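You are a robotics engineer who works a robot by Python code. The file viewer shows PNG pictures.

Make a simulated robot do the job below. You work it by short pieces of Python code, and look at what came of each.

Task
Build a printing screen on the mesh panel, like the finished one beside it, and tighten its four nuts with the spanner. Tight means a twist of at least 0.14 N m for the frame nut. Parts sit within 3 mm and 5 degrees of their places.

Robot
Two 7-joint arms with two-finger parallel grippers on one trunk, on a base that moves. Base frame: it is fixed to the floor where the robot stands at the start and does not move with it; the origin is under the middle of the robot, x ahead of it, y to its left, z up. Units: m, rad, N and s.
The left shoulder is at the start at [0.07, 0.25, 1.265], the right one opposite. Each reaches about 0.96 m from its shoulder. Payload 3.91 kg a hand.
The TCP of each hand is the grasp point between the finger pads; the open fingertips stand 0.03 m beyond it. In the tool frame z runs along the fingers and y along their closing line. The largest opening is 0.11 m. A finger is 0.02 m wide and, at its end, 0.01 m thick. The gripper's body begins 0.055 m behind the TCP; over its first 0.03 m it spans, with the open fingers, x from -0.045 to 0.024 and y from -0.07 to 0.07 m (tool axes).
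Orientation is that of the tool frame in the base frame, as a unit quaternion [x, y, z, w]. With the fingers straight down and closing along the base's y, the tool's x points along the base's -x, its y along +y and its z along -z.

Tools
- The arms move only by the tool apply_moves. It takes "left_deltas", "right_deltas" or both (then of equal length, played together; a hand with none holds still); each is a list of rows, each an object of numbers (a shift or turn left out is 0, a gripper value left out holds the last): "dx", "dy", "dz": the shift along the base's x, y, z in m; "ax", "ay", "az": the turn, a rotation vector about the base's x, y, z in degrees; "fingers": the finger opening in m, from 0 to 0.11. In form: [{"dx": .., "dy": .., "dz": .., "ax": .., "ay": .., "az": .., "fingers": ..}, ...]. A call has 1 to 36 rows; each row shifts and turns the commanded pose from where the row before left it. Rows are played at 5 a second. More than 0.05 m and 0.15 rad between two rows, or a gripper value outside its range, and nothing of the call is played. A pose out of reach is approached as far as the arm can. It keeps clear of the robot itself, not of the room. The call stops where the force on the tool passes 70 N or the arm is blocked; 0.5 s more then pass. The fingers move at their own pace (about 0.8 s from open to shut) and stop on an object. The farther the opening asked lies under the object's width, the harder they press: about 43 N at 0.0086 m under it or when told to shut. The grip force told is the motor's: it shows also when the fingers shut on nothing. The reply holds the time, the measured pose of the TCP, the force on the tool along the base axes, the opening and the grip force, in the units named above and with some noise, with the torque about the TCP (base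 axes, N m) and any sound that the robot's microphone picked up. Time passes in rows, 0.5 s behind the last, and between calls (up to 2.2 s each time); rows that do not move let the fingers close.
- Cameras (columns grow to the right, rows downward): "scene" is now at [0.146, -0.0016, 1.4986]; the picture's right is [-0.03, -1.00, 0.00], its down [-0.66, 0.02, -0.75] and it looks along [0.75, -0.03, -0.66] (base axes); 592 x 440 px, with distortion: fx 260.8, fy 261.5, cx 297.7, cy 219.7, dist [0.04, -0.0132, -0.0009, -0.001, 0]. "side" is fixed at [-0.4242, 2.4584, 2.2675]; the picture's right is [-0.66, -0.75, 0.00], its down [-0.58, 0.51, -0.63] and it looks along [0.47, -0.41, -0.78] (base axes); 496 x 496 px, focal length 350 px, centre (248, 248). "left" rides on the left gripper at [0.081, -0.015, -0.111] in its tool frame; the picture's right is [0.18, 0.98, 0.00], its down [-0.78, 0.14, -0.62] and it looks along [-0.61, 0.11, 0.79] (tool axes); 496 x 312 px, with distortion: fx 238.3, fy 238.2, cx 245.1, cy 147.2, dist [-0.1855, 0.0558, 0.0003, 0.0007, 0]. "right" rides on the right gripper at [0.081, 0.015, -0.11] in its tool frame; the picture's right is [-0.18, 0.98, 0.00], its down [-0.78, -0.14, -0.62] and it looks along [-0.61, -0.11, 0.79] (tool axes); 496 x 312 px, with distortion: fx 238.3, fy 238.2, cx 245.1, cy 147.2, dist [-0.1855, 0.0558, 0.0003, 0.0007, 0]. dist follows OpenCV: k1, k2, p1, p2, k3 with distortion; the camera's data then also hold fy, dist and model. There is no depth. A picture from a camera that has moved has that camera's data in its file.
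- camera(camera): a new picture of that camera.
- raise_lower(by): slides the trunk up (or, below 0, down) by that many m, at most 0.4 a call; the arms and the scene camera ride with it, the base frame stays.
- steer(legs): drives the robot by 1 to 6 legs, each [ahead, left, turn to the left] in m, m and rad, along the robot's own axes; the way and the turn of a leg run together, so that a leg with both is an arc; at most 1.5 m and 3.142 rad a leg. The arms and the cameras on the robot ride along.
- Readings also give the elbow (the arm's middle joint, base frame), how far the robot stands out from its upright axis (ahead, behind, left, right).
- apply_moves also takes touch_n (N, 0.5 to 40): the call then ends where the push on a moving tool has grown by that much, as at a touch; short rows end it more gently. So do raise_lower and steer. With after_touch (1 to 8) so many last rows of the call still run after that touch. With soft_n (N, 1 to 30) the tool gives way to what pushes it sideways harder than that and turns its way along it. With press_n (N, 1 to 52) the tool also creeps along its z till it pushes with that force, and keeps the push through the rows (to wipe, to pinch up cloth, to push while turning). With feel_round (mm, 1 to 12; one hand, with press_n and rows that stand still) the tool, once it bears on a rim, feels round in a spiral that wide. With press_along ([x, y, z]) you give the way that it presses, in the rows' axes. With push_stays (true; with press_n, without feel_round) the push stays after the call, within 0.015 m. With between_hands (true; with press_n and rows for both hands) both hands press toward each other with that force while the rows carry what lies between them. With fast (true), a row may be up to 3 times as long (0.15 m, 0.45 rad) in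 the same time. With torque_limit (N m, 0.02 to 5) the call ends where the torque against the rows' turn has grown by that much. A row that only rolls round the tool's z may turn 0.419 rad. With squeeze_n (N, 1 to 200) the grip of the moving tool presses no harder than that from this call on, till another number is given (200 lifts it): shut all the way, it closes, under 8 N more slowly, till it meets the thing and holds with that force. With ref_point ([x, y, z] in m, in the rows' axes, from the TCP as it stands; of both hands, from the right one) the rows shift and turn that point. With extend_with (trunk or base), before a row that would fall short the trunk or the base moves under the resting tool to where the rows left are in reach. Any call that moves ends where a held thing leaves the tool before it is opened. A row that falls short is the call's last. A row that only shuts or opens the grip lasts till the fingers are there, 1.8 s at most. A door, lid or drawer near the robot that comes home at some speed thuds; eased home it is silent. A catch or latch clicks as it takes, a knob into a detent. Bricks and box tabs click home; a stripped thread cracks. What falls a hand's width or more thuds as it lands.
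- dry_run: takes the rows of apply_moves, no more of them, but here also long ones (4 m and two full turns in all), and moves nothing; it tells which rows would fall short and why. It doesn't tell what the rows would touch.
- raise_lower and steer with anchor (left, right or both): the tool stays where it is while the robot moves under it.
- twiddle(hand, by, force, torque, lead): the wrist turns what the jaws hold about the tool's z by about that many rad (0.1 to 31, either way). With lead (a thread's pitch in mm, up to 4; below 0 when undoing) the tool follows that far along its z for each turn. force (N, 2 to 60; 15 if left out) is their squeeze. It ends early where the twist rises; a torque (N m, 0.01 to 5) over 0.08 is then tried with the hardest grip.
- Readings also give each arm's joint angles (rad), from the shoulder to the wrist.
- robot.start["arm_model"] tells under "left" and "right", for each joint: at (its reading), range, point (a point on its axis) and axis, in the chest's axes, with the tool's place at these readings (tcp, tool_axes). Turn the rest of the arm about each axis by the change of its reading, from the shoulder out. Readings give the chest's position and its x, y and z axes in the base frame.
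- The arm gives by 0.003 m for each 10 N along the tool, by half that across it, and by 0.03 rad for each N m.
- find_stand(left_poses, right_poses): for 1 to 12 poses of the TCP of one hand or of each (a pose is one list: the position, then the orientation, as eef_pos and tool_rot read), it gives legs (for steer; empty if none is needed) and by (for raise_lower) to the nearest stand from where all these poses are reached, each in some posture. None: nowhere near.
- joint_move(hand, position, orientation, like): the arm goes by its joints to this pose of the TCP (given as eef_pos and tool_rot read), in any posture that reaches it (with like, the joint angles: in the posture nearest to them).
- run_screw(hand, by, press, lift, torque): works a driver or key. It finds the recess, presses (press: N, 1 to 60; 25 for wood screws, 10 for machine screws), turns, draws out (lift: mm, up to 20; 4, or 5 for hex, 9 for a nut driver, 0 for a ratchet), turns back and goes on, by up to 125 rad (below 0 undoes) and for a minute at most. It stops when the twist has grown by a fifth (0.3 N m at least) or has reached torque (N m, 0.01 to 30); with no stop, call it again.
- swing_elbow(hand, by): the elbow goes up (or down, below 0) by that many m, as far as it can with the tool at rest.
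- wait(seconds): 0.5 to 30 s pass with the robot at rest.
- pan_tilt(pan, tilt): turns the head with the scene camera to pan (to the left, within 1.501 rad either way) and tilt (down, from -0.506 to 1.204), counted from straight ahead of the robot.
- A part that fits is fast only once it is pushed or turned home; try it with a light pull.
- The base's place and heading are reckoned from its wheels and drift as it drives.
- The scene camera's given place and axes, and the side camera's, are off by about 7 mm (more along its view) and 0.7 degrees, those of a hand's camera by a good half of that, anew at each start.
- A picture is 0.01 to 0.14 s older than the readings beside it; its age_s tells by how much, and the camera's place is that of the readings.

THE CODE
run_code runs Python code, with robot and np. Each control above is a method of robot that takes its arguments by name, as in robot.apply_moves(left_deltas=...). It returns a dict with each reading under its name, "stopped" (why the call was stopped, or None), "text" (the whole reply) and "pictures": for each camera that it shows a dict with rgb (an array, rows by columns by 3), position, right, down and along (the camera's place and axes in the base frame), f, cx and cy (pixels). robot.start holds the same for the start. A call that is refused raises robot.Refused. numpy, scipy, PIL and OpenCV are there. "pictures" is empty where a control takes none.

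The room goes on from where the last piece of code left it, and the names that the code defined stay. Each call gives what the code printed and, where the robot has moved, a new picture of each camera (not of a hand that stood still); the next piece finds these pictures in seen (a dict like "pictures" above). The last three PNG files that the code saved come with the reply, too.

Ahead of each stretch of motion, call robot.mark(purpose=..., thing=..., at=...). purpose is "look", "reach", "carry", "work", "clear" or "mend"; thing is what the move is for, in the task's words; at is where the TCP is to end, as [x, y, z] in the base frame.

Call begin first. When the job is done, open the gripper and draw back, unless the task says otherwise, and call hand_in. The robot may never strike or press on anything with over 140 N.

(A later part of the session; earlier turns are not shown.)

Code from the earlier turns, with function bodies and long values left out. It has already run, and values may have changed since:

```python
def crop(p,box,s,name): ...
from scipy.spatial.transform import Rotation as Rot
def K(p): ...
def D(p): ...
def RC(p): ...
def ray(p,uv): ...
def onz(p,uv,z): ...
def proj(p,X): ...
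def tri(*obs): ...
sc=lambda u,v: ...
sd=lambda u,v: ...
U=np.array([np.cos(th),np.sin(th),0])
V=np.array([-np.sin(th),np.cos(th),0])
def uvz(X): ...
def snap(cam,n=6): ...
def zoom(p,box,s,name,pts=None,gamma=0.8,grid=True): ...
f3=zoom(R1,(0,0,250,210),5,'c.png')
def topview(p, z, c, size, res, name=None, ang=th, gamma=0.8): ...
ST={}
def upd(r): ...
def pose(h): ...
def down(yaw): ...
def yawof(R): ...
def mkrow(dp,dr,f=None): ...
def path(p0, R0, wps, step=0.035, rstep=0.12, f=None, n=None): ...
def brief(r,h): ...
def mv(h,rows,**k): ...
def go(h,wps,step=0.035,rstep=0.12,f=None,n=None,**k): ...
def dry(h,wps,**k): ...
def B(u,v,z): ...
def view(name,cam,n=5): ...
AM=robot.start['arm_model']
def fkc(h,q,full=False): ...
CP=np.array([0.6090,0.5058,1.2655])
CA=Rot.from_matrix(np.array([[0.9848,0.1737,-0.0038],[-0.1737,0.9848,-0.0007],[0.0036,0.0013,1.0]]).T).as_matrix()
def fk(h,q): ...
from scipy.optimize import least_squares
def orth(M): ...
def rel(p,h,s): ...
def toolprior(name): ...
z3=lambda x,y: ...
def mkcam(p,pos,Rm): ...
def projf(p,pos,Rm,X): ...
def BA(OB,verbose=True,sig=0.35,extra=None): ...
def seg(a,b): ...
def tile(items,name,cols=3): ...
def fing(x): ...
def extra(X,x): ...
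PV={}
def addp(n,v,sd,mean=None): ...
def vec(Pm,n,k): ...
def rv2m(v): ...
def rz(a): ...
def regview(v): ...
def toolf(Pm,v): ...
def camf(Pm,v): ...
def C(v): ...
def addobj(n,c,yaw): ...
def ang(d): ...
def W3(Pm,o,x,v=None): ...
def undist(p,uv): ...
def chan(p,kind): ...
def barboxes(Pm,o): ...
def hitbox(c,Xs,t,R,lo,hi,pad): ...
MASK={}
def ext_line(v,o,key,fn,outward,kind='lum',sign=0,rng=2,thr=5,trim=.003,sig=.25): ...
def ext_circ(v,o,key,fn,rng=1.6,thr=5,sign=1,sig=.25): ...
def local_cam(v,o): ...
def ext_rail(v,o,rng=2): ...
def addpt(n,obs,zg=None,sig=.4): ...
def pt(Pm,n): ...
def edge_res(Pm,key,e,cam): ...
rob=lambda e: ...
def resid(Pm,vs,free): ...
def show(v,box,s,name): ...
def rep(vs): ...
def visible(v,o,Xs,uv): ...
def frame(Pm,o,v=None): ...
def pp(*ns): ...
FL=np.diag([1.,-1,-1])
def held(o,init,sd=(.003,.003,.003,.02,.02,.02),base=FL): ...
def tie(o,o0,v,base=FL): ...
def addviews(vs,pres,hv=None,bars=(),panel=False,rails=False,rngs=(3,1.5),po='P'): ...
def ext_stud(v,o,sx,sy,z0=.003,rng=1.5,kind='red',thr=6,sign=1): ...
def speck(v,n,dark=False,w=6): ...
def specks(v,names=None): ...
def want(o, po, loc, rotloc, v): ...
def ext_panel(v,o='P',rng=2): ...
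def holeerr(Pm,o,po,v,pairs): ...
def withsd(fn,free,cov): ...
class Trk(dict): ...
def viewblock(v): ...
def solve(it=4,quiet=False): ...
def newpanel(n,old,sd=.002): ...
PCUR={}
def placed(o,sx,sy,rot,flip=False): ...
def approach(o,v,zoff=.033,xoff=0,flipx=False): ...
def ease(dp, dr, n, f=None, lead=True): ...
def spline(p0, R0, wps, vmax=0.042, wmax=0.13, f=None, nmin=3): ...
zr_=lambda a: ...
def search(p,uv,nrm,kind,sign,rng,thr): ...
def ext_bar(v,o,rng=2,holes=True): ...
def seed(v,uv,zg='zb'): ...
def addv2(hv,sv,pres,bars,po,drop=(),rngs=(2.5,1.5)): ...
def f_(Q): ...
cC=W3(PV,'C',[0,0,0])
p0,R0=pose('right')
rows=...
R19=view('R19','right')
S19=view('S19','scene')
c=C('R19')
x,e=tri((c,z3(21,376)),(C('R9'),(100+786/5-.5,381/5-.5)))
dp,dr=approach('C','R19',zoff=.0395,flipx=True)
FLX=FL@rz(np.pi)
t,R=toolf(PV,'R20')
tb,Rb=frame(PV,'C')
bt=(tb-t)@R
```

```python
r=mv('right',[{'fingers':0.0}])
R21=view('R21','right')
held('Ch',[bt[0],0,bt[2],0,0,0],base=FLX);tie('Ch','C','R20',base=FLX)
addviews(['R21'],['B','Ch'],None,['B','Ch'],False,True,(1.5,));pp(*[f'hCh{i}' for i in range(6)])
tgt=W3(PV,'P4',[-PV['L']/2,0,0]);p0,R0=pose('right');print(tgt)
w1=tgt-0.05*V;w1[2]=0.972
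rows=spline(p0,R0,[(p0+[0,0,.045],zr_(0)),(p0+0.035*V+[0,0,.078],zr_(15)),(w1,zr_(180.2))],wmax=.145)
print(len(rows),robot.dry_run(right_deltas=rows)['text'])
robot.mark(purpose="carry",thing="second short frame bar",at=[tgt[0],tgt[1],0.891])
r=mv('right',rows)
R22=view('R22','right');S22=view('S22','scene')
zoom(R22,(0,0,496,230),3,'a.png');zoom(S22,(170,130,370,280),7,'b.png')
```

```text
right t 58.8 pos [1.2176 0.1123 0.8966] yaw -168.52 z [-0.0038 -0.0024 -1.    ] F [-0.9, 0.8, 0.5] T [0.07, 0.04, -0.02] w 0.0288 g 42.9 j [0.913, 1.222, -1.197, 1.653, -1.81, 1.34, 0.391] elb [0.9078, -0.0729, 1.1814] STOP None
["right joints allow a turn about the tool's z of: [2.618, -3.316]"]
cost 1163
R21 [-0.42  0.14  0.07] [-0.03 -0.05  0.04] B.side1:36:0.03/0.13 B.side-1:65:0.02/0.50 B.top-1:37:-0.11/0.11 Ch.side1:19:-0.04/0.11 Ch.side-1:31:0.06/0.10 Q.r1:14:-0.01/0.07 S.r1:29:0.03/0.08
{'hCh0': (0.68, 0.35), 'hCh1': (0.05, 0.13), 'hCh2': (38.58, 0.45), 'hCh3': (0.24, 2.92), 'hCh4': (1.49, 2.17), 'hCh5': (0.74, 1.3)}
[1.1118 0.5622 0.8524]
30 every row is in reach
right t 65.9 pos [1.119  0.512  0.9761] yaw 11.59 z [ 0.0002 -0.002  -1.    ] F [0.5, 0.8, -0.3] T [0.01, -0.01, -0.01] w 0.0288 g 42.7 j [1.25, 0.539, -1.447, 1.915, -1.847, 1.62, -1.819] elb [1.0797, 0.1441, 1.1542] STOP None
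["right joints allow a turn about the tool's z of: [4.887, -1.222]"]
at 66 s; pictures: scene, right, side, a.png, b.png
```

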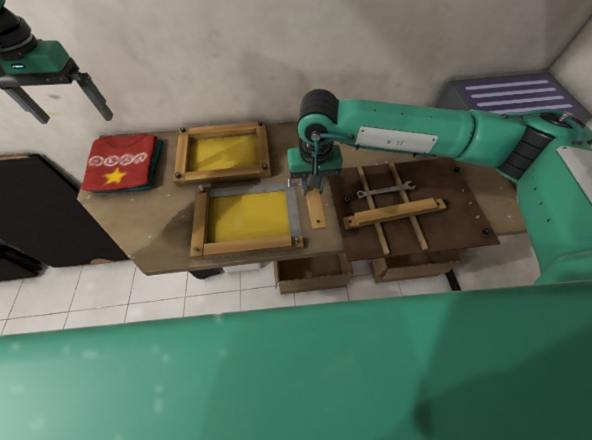

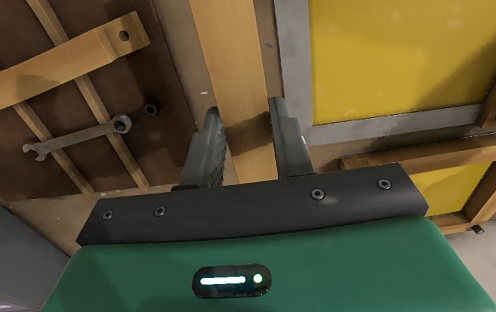

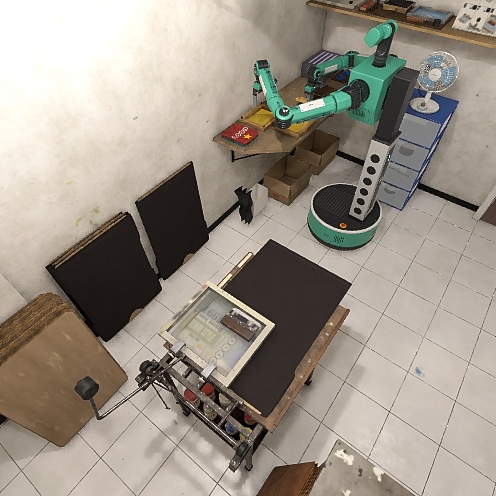

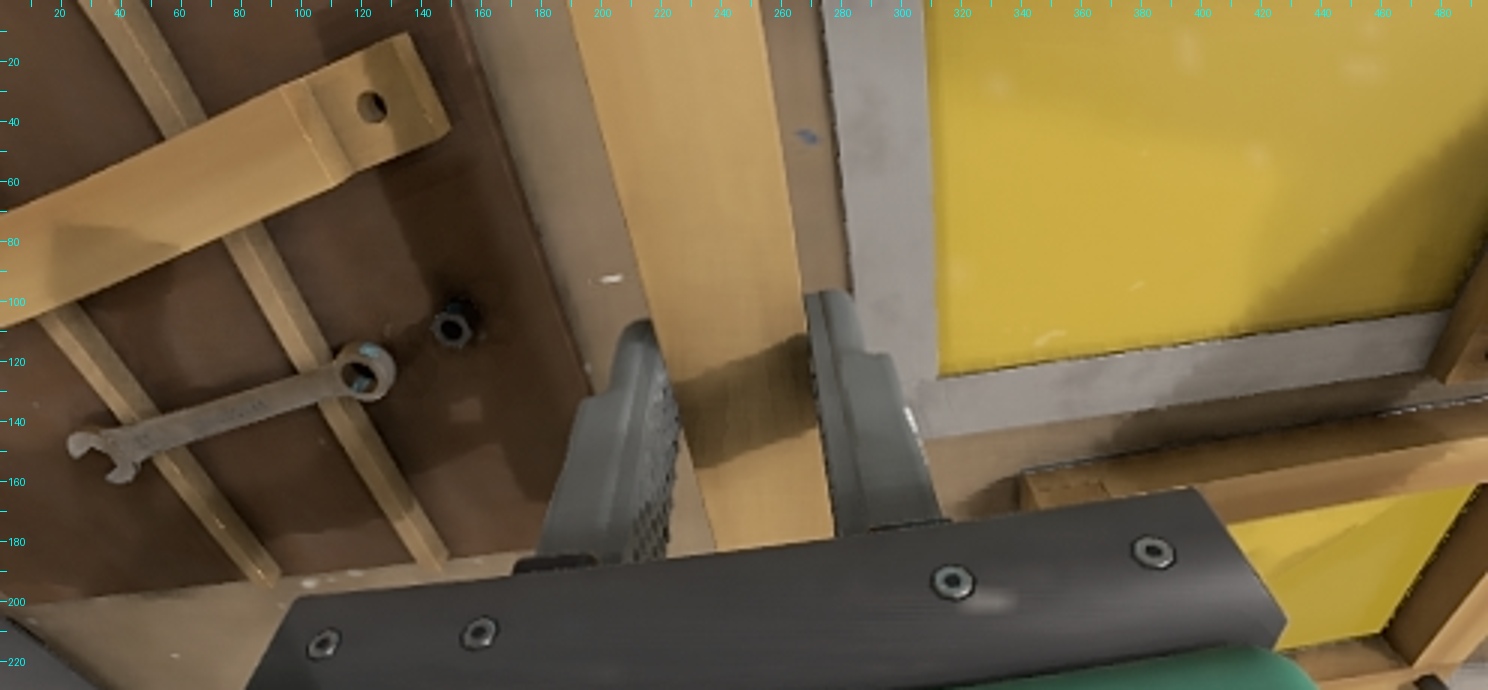

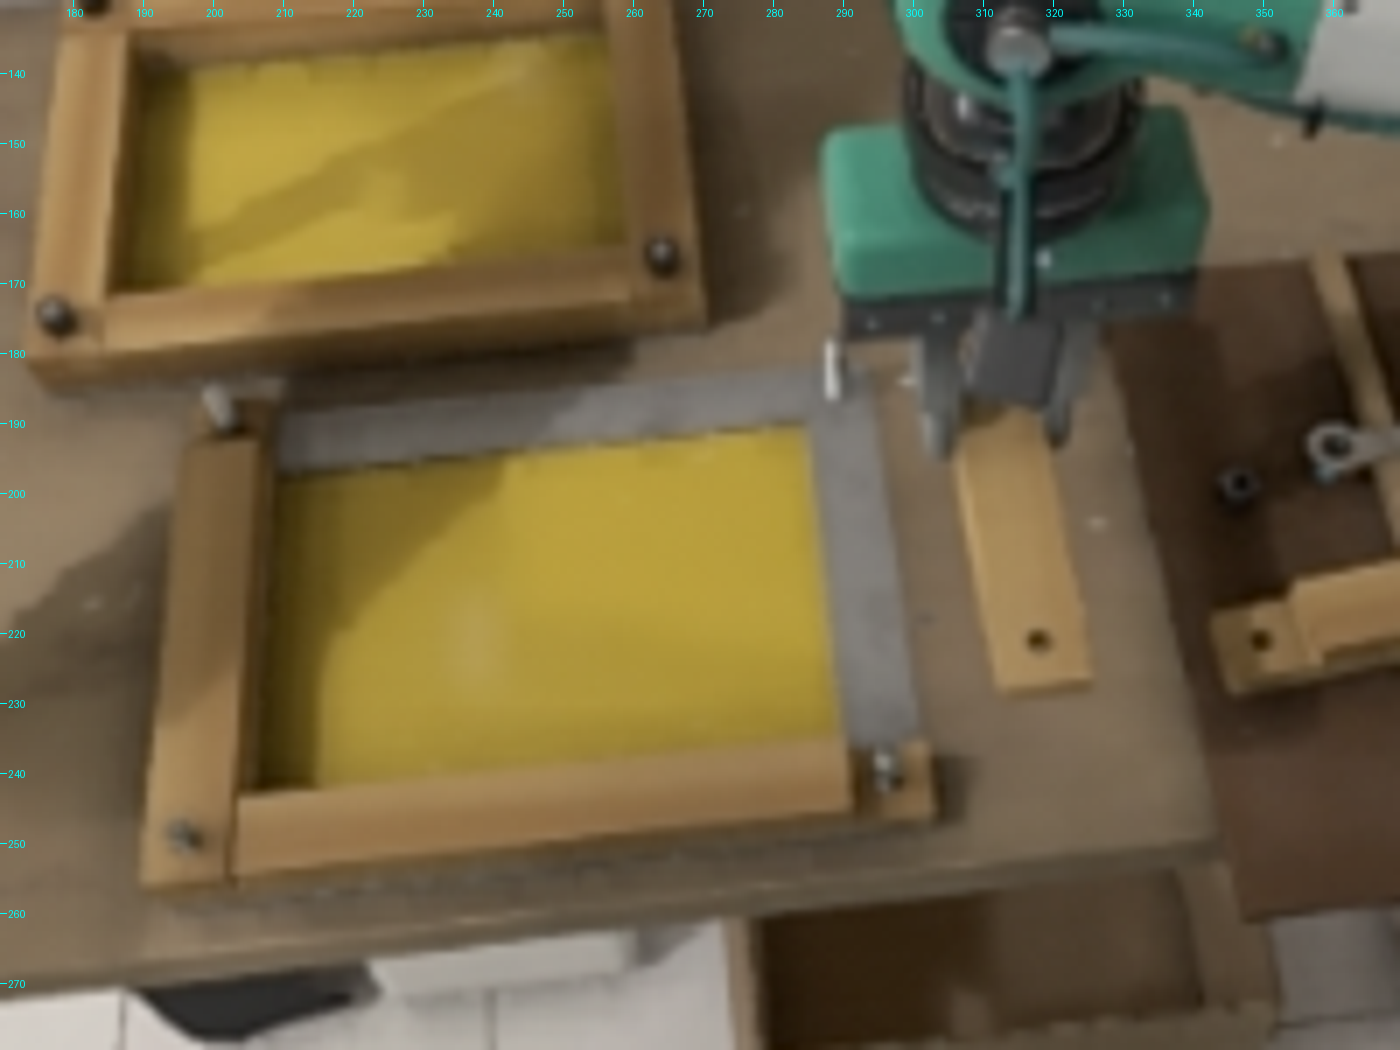

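```python
MASK['S22']=[[(284,60),(592,60),(592,300),(520,200),(345,150),(345,178),(326,196),(299,198),(298,180),(287,180)]]
pres=['Abp','Dp','Ch','B']
free,cov=addv2('R22','S22',pres,['Abp','Dp','Ch','B'],'P4',[('Ch','end-1')])
for o in 'QS': ext_rail('R22',o,1.5)
solve();pp('P4x','P4y','P4a',*[f'hCh{i}' for i in range(6)])
dp,dr=want('Ch','P4',[-PV['L']/2,0,PV['hs']+.006],rz(-np.pi/2),'R22');print(dp,np.degrees(dr))
r=mv('right',ease(dp,dr,5))
R23=view('R23','right');S23=view('S23','scene')
MASK['S23']=[[(262,60),(592,60),(592,300),(520,220),(325,170),(325,192),(308,212),(277,212),(276,195),(264,195)]]
free,cov=addv2('R23','S23',pres,['Abp','Dp','Ch','B'],'P4',[('Ch','end-1')])
for o in 'QS': ext_rail('R23',o,1.5)
free,cov=solve()
y,s=withsd(lambda Q:holeerr(Q,'Ch','P4','R23',[(1,-1,-1),(-1,-1,1)]),free,cov);print(y*1e3,s*1e3)
dp,dr=want('Ch','P4',[-PV['L']/2,0,PV['hs']+.002],rz(-np.pi/2),'R23');print(dp*1e3,np.degrees(dr))
show('R23',(0,0,496,220),3,'a.png');show('S23',(180,160,360,280),8,'b.png')
```

```text
cost 1594
cost 1266
R22 [0.6  1.08 0.41] [ 0.11 -0.05  0.03] Dp.end1:4:-0.12/0.58 Ch.side1:19:-0.20/0.17 Ch.side-1:31:-0.61/0.34 B.end1:10:-0.16/0.12 B.hole1:12:0.10/0.22 P4.il-1:66:0.04/0.18 P4.is-1:44:-0.03/0.14 P4.ol-1:28:-0.04/0.16
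S22 [ 0.19  0.11 -0.57] [-0.02  0.04 -0.  ] Abp.top1:71:-0.02/0.14 Abp.side-1:71:-0.02/0.14 Abp.end-1:9:-0.08/0.10 Dp.side1:50:-0.19/0.15 Dp.end1:5:0.28/0.11 Dp.top-1:51:-0.11/0.11 Ch.side1:22:0.09/0.14 Ch.side-1:17:0.08/0.13 B.side1:62:0.01/0.14 B.top1:71:-0.09/0.12 B.end1:10:-0.07/0.18 B.side-1:71:0.01/0.08 B.end-1:10:-0.20/0.06 P4.il-1:67:-0.08/0.14 P4.is-1:47:0.01/0.08 P4.ol-1:33:0.01/0.18 P4.os-1:58:0.01/0.13
cost 1269
{'P4x': (1086.51, 0.29), 'P4y': (684.48, 0.26), 'P4a': (101.632, 0.083), 'hCh0': (0.54, 0.34), 'hCh1': (0.13, 0.12), 'hCh2': (38.74, 0.44), 'hCh3': (0.9, 2.87), 'hCh4': (1.4, 2.16), 'hCh5': (0.76, 1.21)}
[-0.0079  0.0488 -0.0438] [ 0.0068 -0.1661  0.0087]
right t 67.3 pos [1.1122 0.5624 0.9309] yaw 11.59 z [ 0.0002 -0.002  -1.    ] F [0.6, 1.4, -0.7] T [0.0, -0.02, 0.01] w 0.0288 g 43.2 j [1.201, 0.415, -1.501, 1.812, -1.92, 1.571, -1.784] elb [1.0871, 0.1903, 1.1339] STOP None
["right joints allow a turn about the tool's z of: [5.061, -1.222]"]
cost 1372
cost 1363
R23 [-0.24 -0.09  0.68] [ 0.07 -0.01  0.04] Dp.end1:7:-0.05/0.62 Ch.side1:19:-0.10/0.20 Ch.side-1:31:-0.09/0.15 B.end1:10:-0.36/0.06 B.hole1:24:0.30/0.33 B.side-1:10:0.01/0.14 P4.il-1:53:-0.10/0.21
S23 [ 0.15  0.13 -0.48] [-0.01  0.04  0.01] Abp.top1:71:0.01/0.14 Abp.side-1:71:0.01/0.17 Abp.end-1:5:0.01/0.04 Dp.side1:49:-0.11/0.14 Dp.end1:8:0.23/0.54 Dp.top-1:51:-0.11/0.12 Ch.side1:18:0.09/0.50 Ch.side-1:12:0.10/0.09 B.side1:62:-0.00/0.14 B.top1:71:-0.10/0.11 B.end1:10:-0.04/0.14 B.side-1:71:-0.00/0.09 B.end-1:8:-0.14/0.05 P4.il-1:49:-0.08/0.16 P4.ol-1:7:0.01/0.20
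cost 1366
[[-0.2417  0.1819  5.1382]
 [-0.3097  0.1817  5.434 ]] [[0.2949 0.4103 0.61  ]
 [0.2478 0.4104 0.5842]]
[ 0.0663  0.2781 -3.2854] [ 0.0418 -0.0825 -0.0205]
at 67 s; pictures: scene, right, side, a.png, b.png
```

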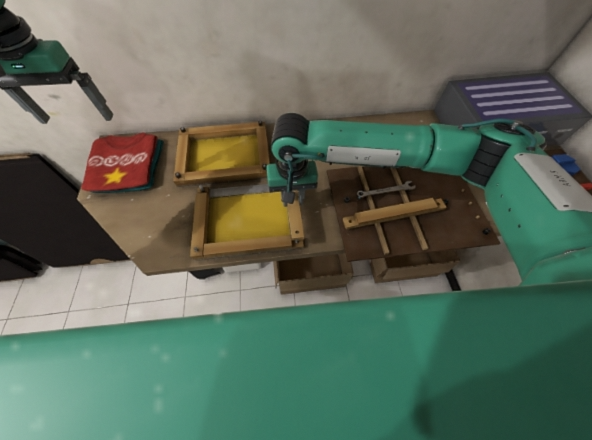

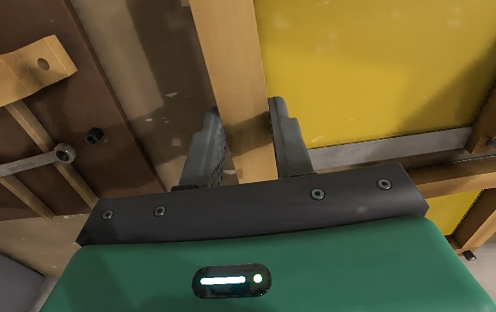

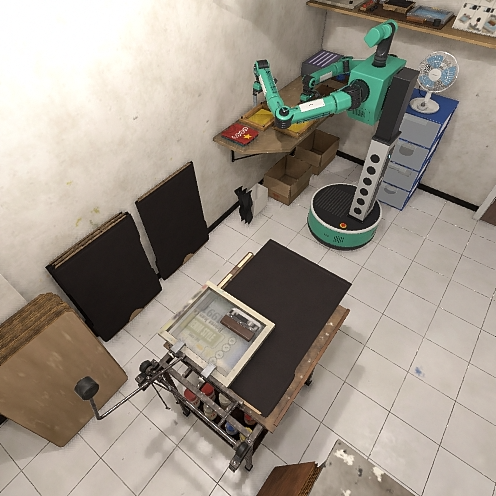

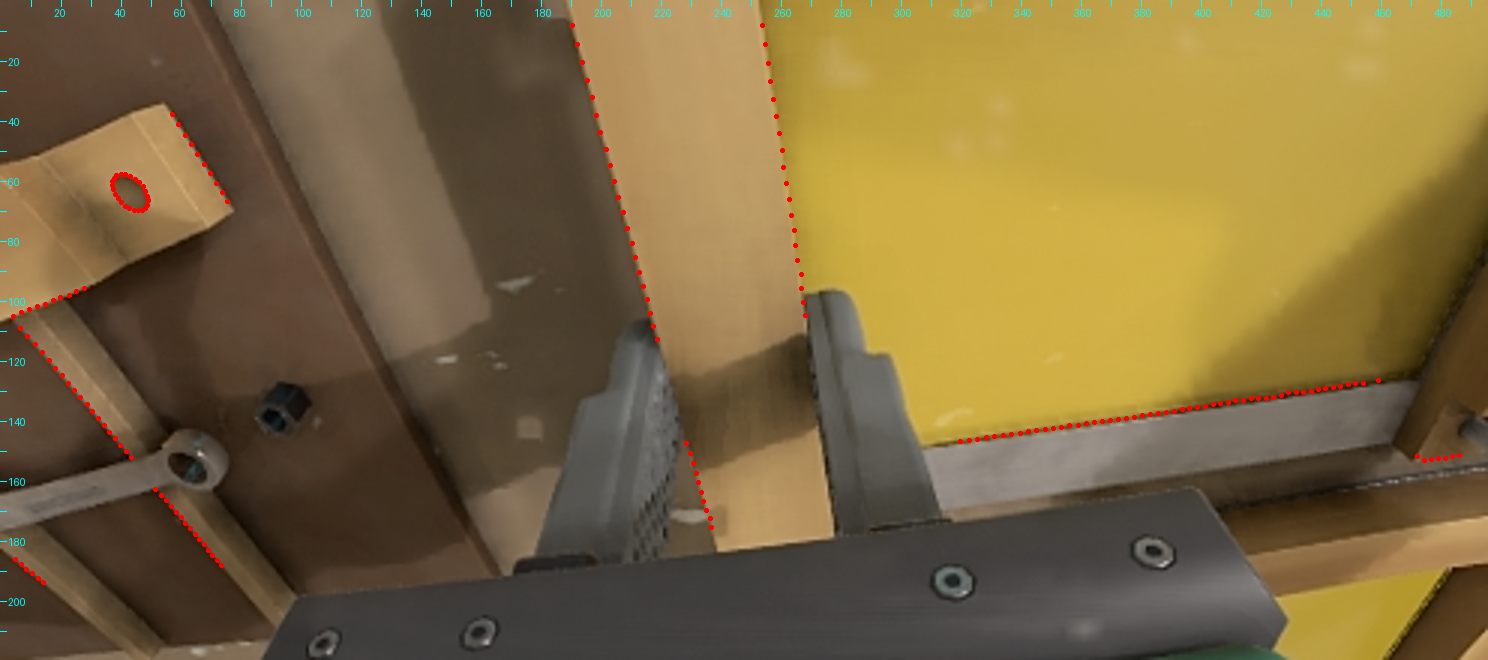

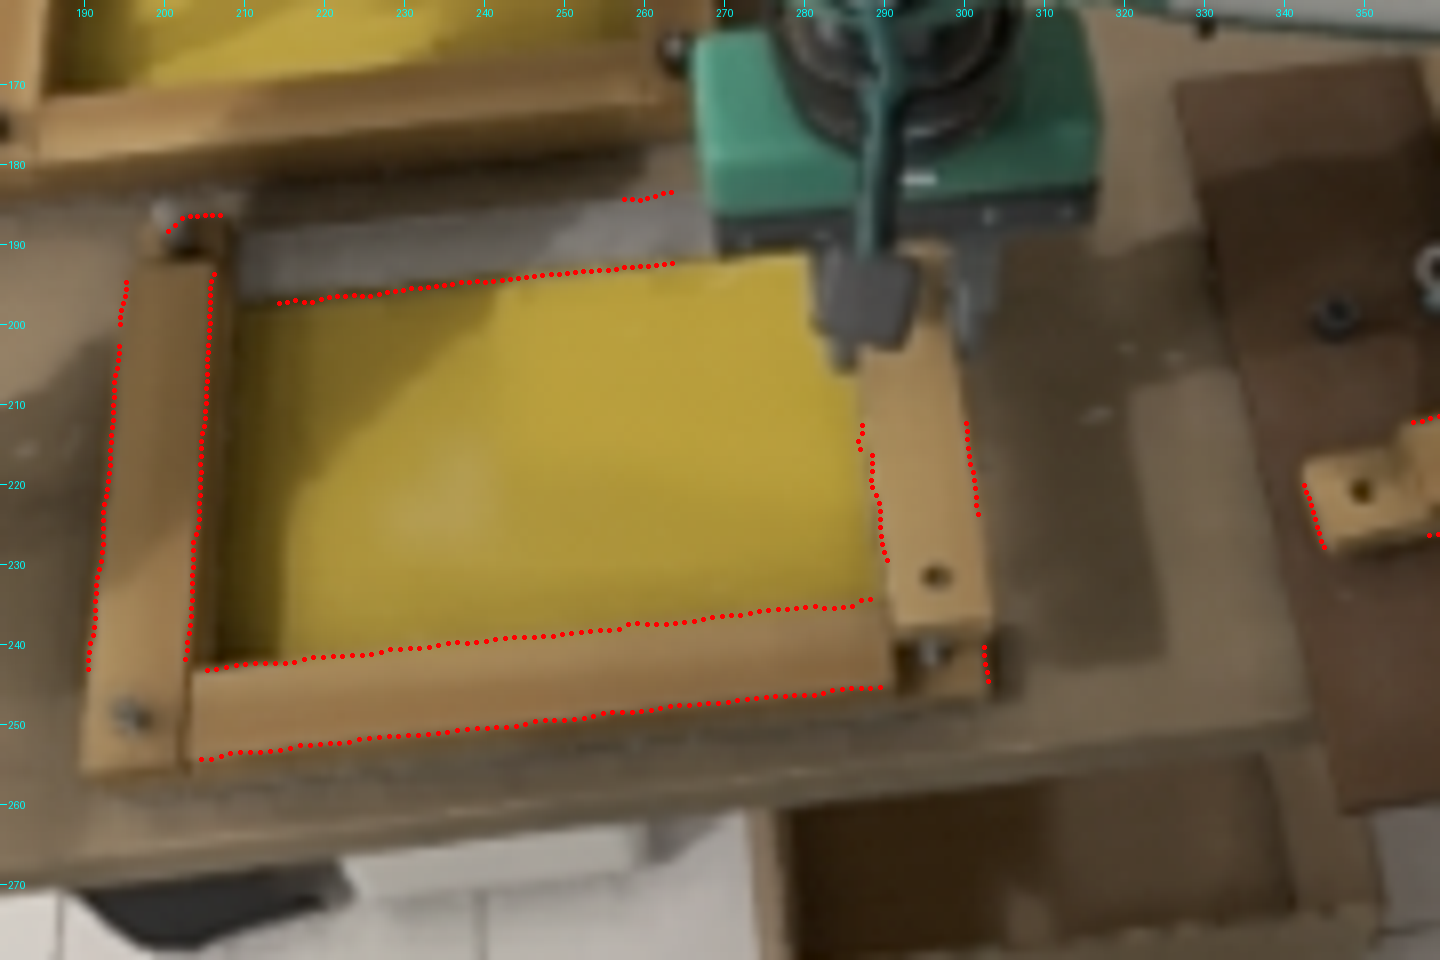

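```python
z0=[0,0,0]
rows=[mkrow([0,0.0001,-.0014],z0)]+[mkrow([0,0,-.0014],z0) for i in range(5)]+[mkrow([0,0,-z],z0) for z in (.002,.002,.002,.0015,.0014,.0014,.0014,.002)]
d=(0.0008*U-0.0007*V)/2
rows+=[mkrow(d+[0,0,-.002],z0),mkrow(d+[0,0,-.002],z0)]+[mkrow([0,0,-z],z0) for z in (.0014,.0014,.0014,.0015,.002,.002,.002,.0015,.001,.001,.001,.001)]
print(sum(x['dz'] for x in rows))
r=mv('right',rows,touch_n=3.5)
R24=view('R24','right');S24=view('S24','scene')
zoom(S24,(180,160,360,280),8,'b.png')
```

```text
-0.0433
right t 73.5 pos [1.1146 0.5622 0.8908] yaw 11.71 z [ 0.002   0.0002 -1.    ] F [0.0, -0.3, 0.6] T [0.0, -0.13, -0.04] w 0.0288 g 43.1 j [1.154, 0.408, -1.539, 1.766, -1.977, 1.511, -1.805] elb [1.0778, 0.1961, 1.112] STOP stopped in row 28 (right hand): the force on the tool changed by as much as was asked; the commanded pose now lies on the row's line, as far along as the tool got
["right joints allow a turn about the tool's z of: [5.236, -1.222]", "stopped in row 28 (right hand): the force on the tool changed by as much as was asked; the commanded pose now lies on the row's line, as far along as the tool got"]
at 73 s; pictures: scene, right, side, b.png
```

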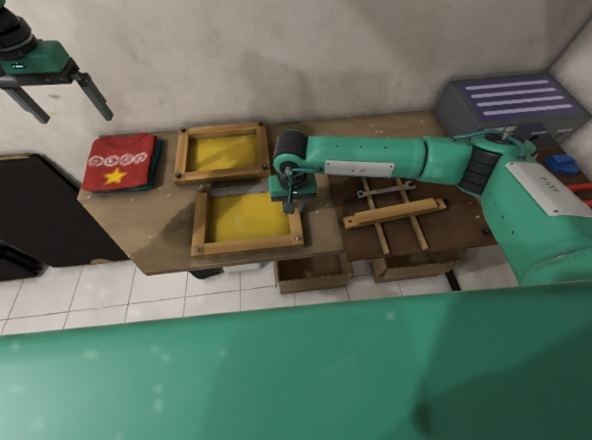

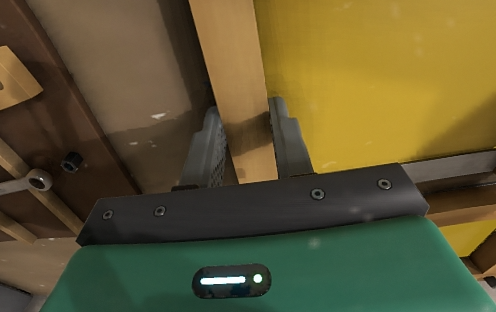

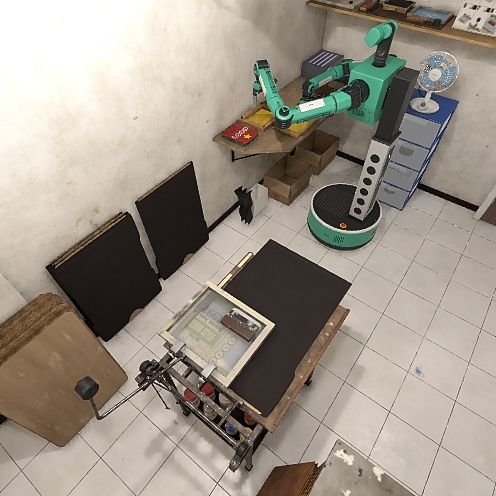

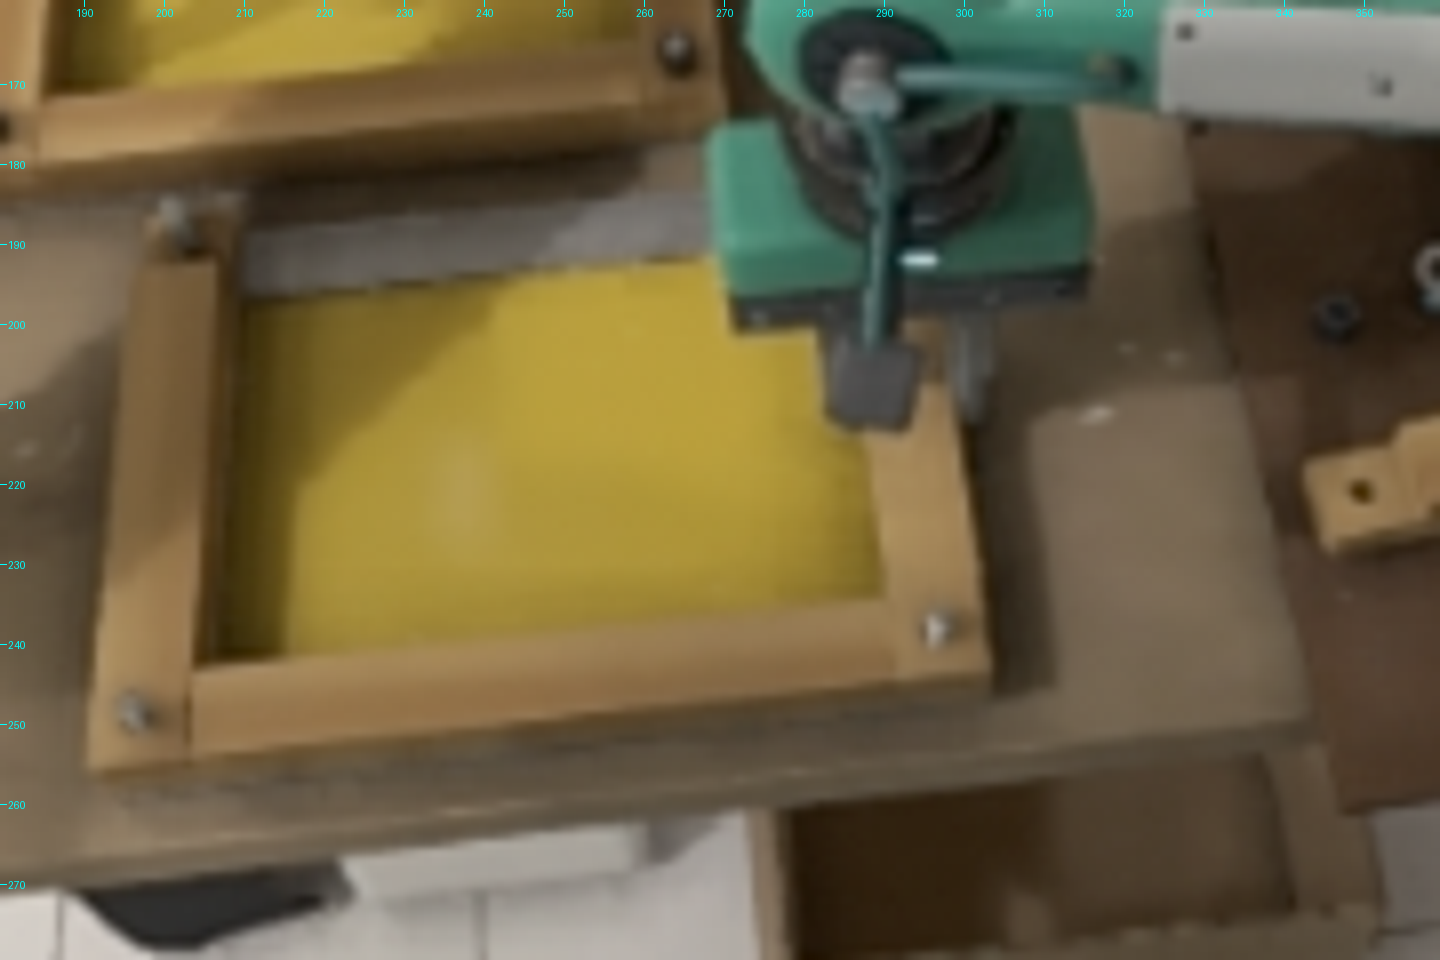

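```python
hd=0.177;Ur=np.array([np.cos(hd),np.sin(hd),0]);Vr=np.array([-np.sin(hd),np.cos(hd),0]);Z=np.array([0,0,1.])
def Rax(x,z):
    x=np.array(x,float);z=np.array(z,float);return Rot.from_matrix(np.array([x,np.cross(z,x),z]).T)
gB=W3(PV,'B',[-.04,0,.033]);yB=np.degrees(PV['Ba'])-180
HO=B(1.17,0.33,1.10)
RHr=Rax(Z,V);RHl=Rax(Z,-V)
HL=HO+0.04*Z+V*(0.033+0.009)
p0,R0=pose('right');l0,Q0=pose('left')
fin=W3(PV,'P4',[0,-PV['W']/2,0.033])
def two(rw,lw,n=1):
    return path(p0,R0,rw,n=n),path(l0,Q0,lw,n=n)
rw=[(p0+[0,0,.06],None),(gB+[0,0,.08],down(yB)),(gB,None),(gB+[0,0,.05],None),(HO,RHr),(HO,None),(HO-0.06*V,None),(B(1.217,0.184,1.0),down(-30)),(B(1.217,0.184,1.0),None)]
lw=[(l0,None)]*4+[(HL+0.12*V,RHl),(HL,None),(HL,None),(fin+[0,0,.08],down(101.6)),(fin,None)]
a,b=two(rw,lw)
print(robot.dry_run(right_deltas=a,left_deltas=b)['text'])
# own estimate of the postures
def ik(h,p,R,q0,w=.02):
    lo,hi=np.array(AM[h]['range']).T
    def f(q):
        a,b=fk(h,q);return np.r_[(a-p)*10,(b*R.inv()).as_rotvec(),w*(q-q0)]
    s=least_squares(f,np.clip(q0,lo+1e-3,hi-1e-3),bounds=(lo,hi));return s.x,np.abs(s.fun[:6]).max()
def trace(h,rows,every=1):
    p,R=pose(h);q=np.array(ST[h+'_joint angles'])
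    for i,w in enumerate(rows):
        dp=np.array([w.get(k,0) for k in('dx','dy','dz')]);dr=np.radians([w.get(k,0) for k in('ax','ay','az')])
        n=max(1,int(max(np.linalg.norm(dp)/.05,np.linalg.norm(dr)/.15)))
        for k in range(n):
            p=p+dp/n;R=Rot.from_rotvec(dr/n)*R;q,e=ik(h,p,R,q)
        if i%every==0 or i==len(rows)-1: print(h,i,q.round(2),'err %.3f'%e,'elbow',uvz(CP+CA@fkc(h,q,True)[2][3]).round(2))
trace('right',a);trace('left',b)
```

```text
every row is in reach
right 0 [ 1.23  0.41 -1.49  1.81 -1.89  1.59 -1.79] err 0.000 elbow [ 1.11 -0.02  1.14]
right 1 [ 1.1   1.19 -1.29  2.09 -1.79  1.52 -0.82] err 0.000 elbow [ 0.9  -0.24  1.2 ]
right 2 [ 0.99  1.15 -1.36  2.01 -1.92  1.38 -0.83] err 0.000 elbow [ 0.9  -0.23  1.17]
right 3 [ 1.06  1.17 -1.31  2.06 -1.84  1.47 -0.82] err 0.000 elbow [ 0.9  -0.24  1.19]
right 4 [ 0.64  0.77 -0.87  2.01 -0.86  0.67 -1.23] err 0.000 elbow [ 0.94 -0.14  1.03]
right 5 [ 0.64  0.77 -0.87  2.01 -0.86  0.67 -1.23] err 0.000 elbow [ 0.94 -0.14  1.03]
right 6 [ 0.56  0.87 -0.75  2.   -0.74  0.78 -1.32] err 0.000 elbow [ 0.9  -0.17  1.05]
right 7 [ 1.21  0.76 -1.32  1.93 -1.81  1.66 -1.31] err 0.000 elbow [ 1.04 -0.14  1.16]
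right 8 [ 1.21  0.76 -1.32  1.93 -1.81  1.66 -1.31] err 0.000 elbow [ 1.04 -0.14  1.16]
left 0 [ 1.26  0.95 -0.95  1.63  1.41 -1.94  0.59] err 0.000 elbow [1.01 0.94 1.2 ]
left 1 [ 1.26  0.95 -0.95  1.63  1.41 -1.94  0.59] err 0.000 elbow [1.01 0.94 1.2 ]
left 2 [ 1.26  0.95 -0.95  1.63  1.41 -1.94  0.59] err 0.000 elbow [1.01 0.94 1.2 ]
left 3 [ 1.26  0.95 -0.95  1.63  1.41 -1.94  0.59] err 0.000 elbow [1.01 0.94 1.2 ]
left 4 [ 0.56  0.94 -0.68  2.07  2.42 -0.76  1.91] err 0.000 elbow [0.91 0.94 1.06]
left 5 [ 0.77  0.72 -0.95  2.06  2.14 -0.53  2.13] err 0.000 elbow [0.99 0.87 1.05]
left 6 [ 0.77  0.72 -0.95  2.06  2.14 -0.53  2.13] err 0.000 elbow [0.99 0.87 1.05]
left 7 [ 1.4   0.49 -1.62  1.61  1.42 -1.45  2.73] err 0.000 elbow [1.12 0.79 1.2 ]
left 8 [ 1.3   0.46 -1.68  1.53  1.33 -1.34  2.71] err 0.000 elbow [1.12 0.78 1.17]
at 73 s; pictures: scene, side
```

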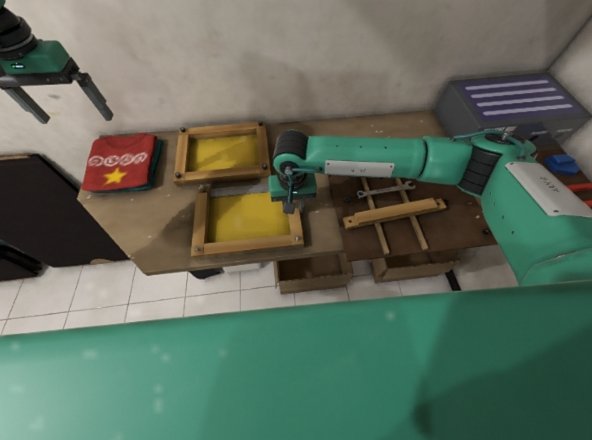

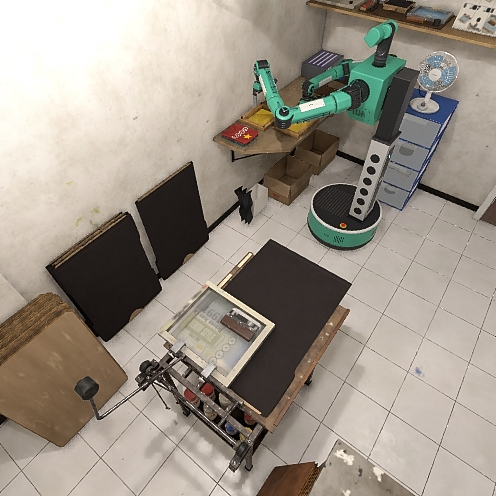

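```python
p0,R0=pose('right')
rows=[{'fingers':0.052}]+spline(p0,R0,[(p0+[0,0,.045],zr_(0)),(p0-0.04*V+[0,0,.08],zr_(-10)),((gB[0],gB[1],.985),zr_(yB-yawof(R0)))],wmax=.145)
robot.mark(purpose="clear",thing="second short frame bar",at=list(p0+[0,0,.06]))
r=mv('right',rows[:3])
robot.mark(purpose="reach",thing="far long frame bar",at=list(gB))
r=mv('right',rows[3:])
R25=view('R25','right');S25=view('S25','scene')
addviews(['R25'],['B'],None,['B'],False,True,(3,1.5))
dp,dr=approach('B','R25',zoff=.034,xoff=-.04);print(dp,np.degrees(dr))
r=mv('right',ease(dp,dr,4,0.048))
R26=view('R26','right')
addviews(['R26'],['B'],None,['B'],False,True,(3,1.5))
t,R=toolf(PV,'R26');tb,Rb=frame(PV,'B');bt=(tb-t)@R;print('bar in tool',bt*1e3,np.degrees(Rot.from_matrix(R.T@Rb@FL).as_rotvec()))
show('R25',(0,0,496,220),3,'a.png');show('R26',(0,0,496,220),3,'c.png');zoom(S25,(170,160,330,280),8,'b.png')
```

```text
right t 74.7 pos [1.1143 0.5601 0.9433] yaw 11.14 z [ 0.  0. -1.] F [0.7, -0.3, 0.0] T [0.0, -0.01, -0.02] w 0.0516 g 0.0 j [1.218, 0.421, -1.494, 1.82, -1.902, 1.581, -1.775] elb [1.0873, 0.1883, 1.1367] STOP None
["right joints allow a turn about the tool's z of: [5.061, -1.222]"]
right t 78.2 pos [1.1281 0.2497 0.9867] yaw -72.75 z [ 0.0028  0.0004 -1.    ] F [0.3, -0.3, -0.7] T [-0.02, 0.0, -0.03] w 0.0516 g 0.0 j [1.096, 1.201, -1.264, 2.105, -1.787, 1.532, -0.817] elb [0.9253, -0.0655, 1.1939] STOP None
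["right joints allow a turn about the tool's z of: [3.84, -2.094]"]
cost 1384
cost 1386
R25 [-0.34 -0.46  0.36] [-0.03 -0.01  0.02] B.side1:44:-0.01/0.11 B.side-1:42:0.11/0.10 B.end-1:9:0.09/0.12 B.hole-1:21:0.01/0.72 S.r-1:57:0.10/0.13
[ 0.0014  0.0015 -0.0824] [-0.0797  0.088   0.0403]
right t 79.5 pos [1.13   0.2486 0.9012] yaw -72.59 z [-0.0016  0.0012 -1.    ] F [0.5, 0.3, 0.7] T [0.01, -0.01, 0.01] w 0.0478 g 0.0 j [0.965, 1.154, -1.328, 2.018, -1.925, 1.389, -0.831] elb [0.9278, -0.0571, 1.1657] STOP None
["right joints allow a turn about the tool's z of: [3.84, -2.094]"]
cost 1392
cost 1393
R26 [ 0.02  0.23 -0.36] [ 0.01 -0.04 -0.06] B.side1:37:0.01/0.12 B.side-1:35:0.00/0.14 S.r-1:33:0.00/0.16
bar in tool [41.8839  0.2396 30.8906] [-0.0351 -0.0879  0.0091]
at 79 s; pictures: scene, right, side, a.png, c.png, b.png
```

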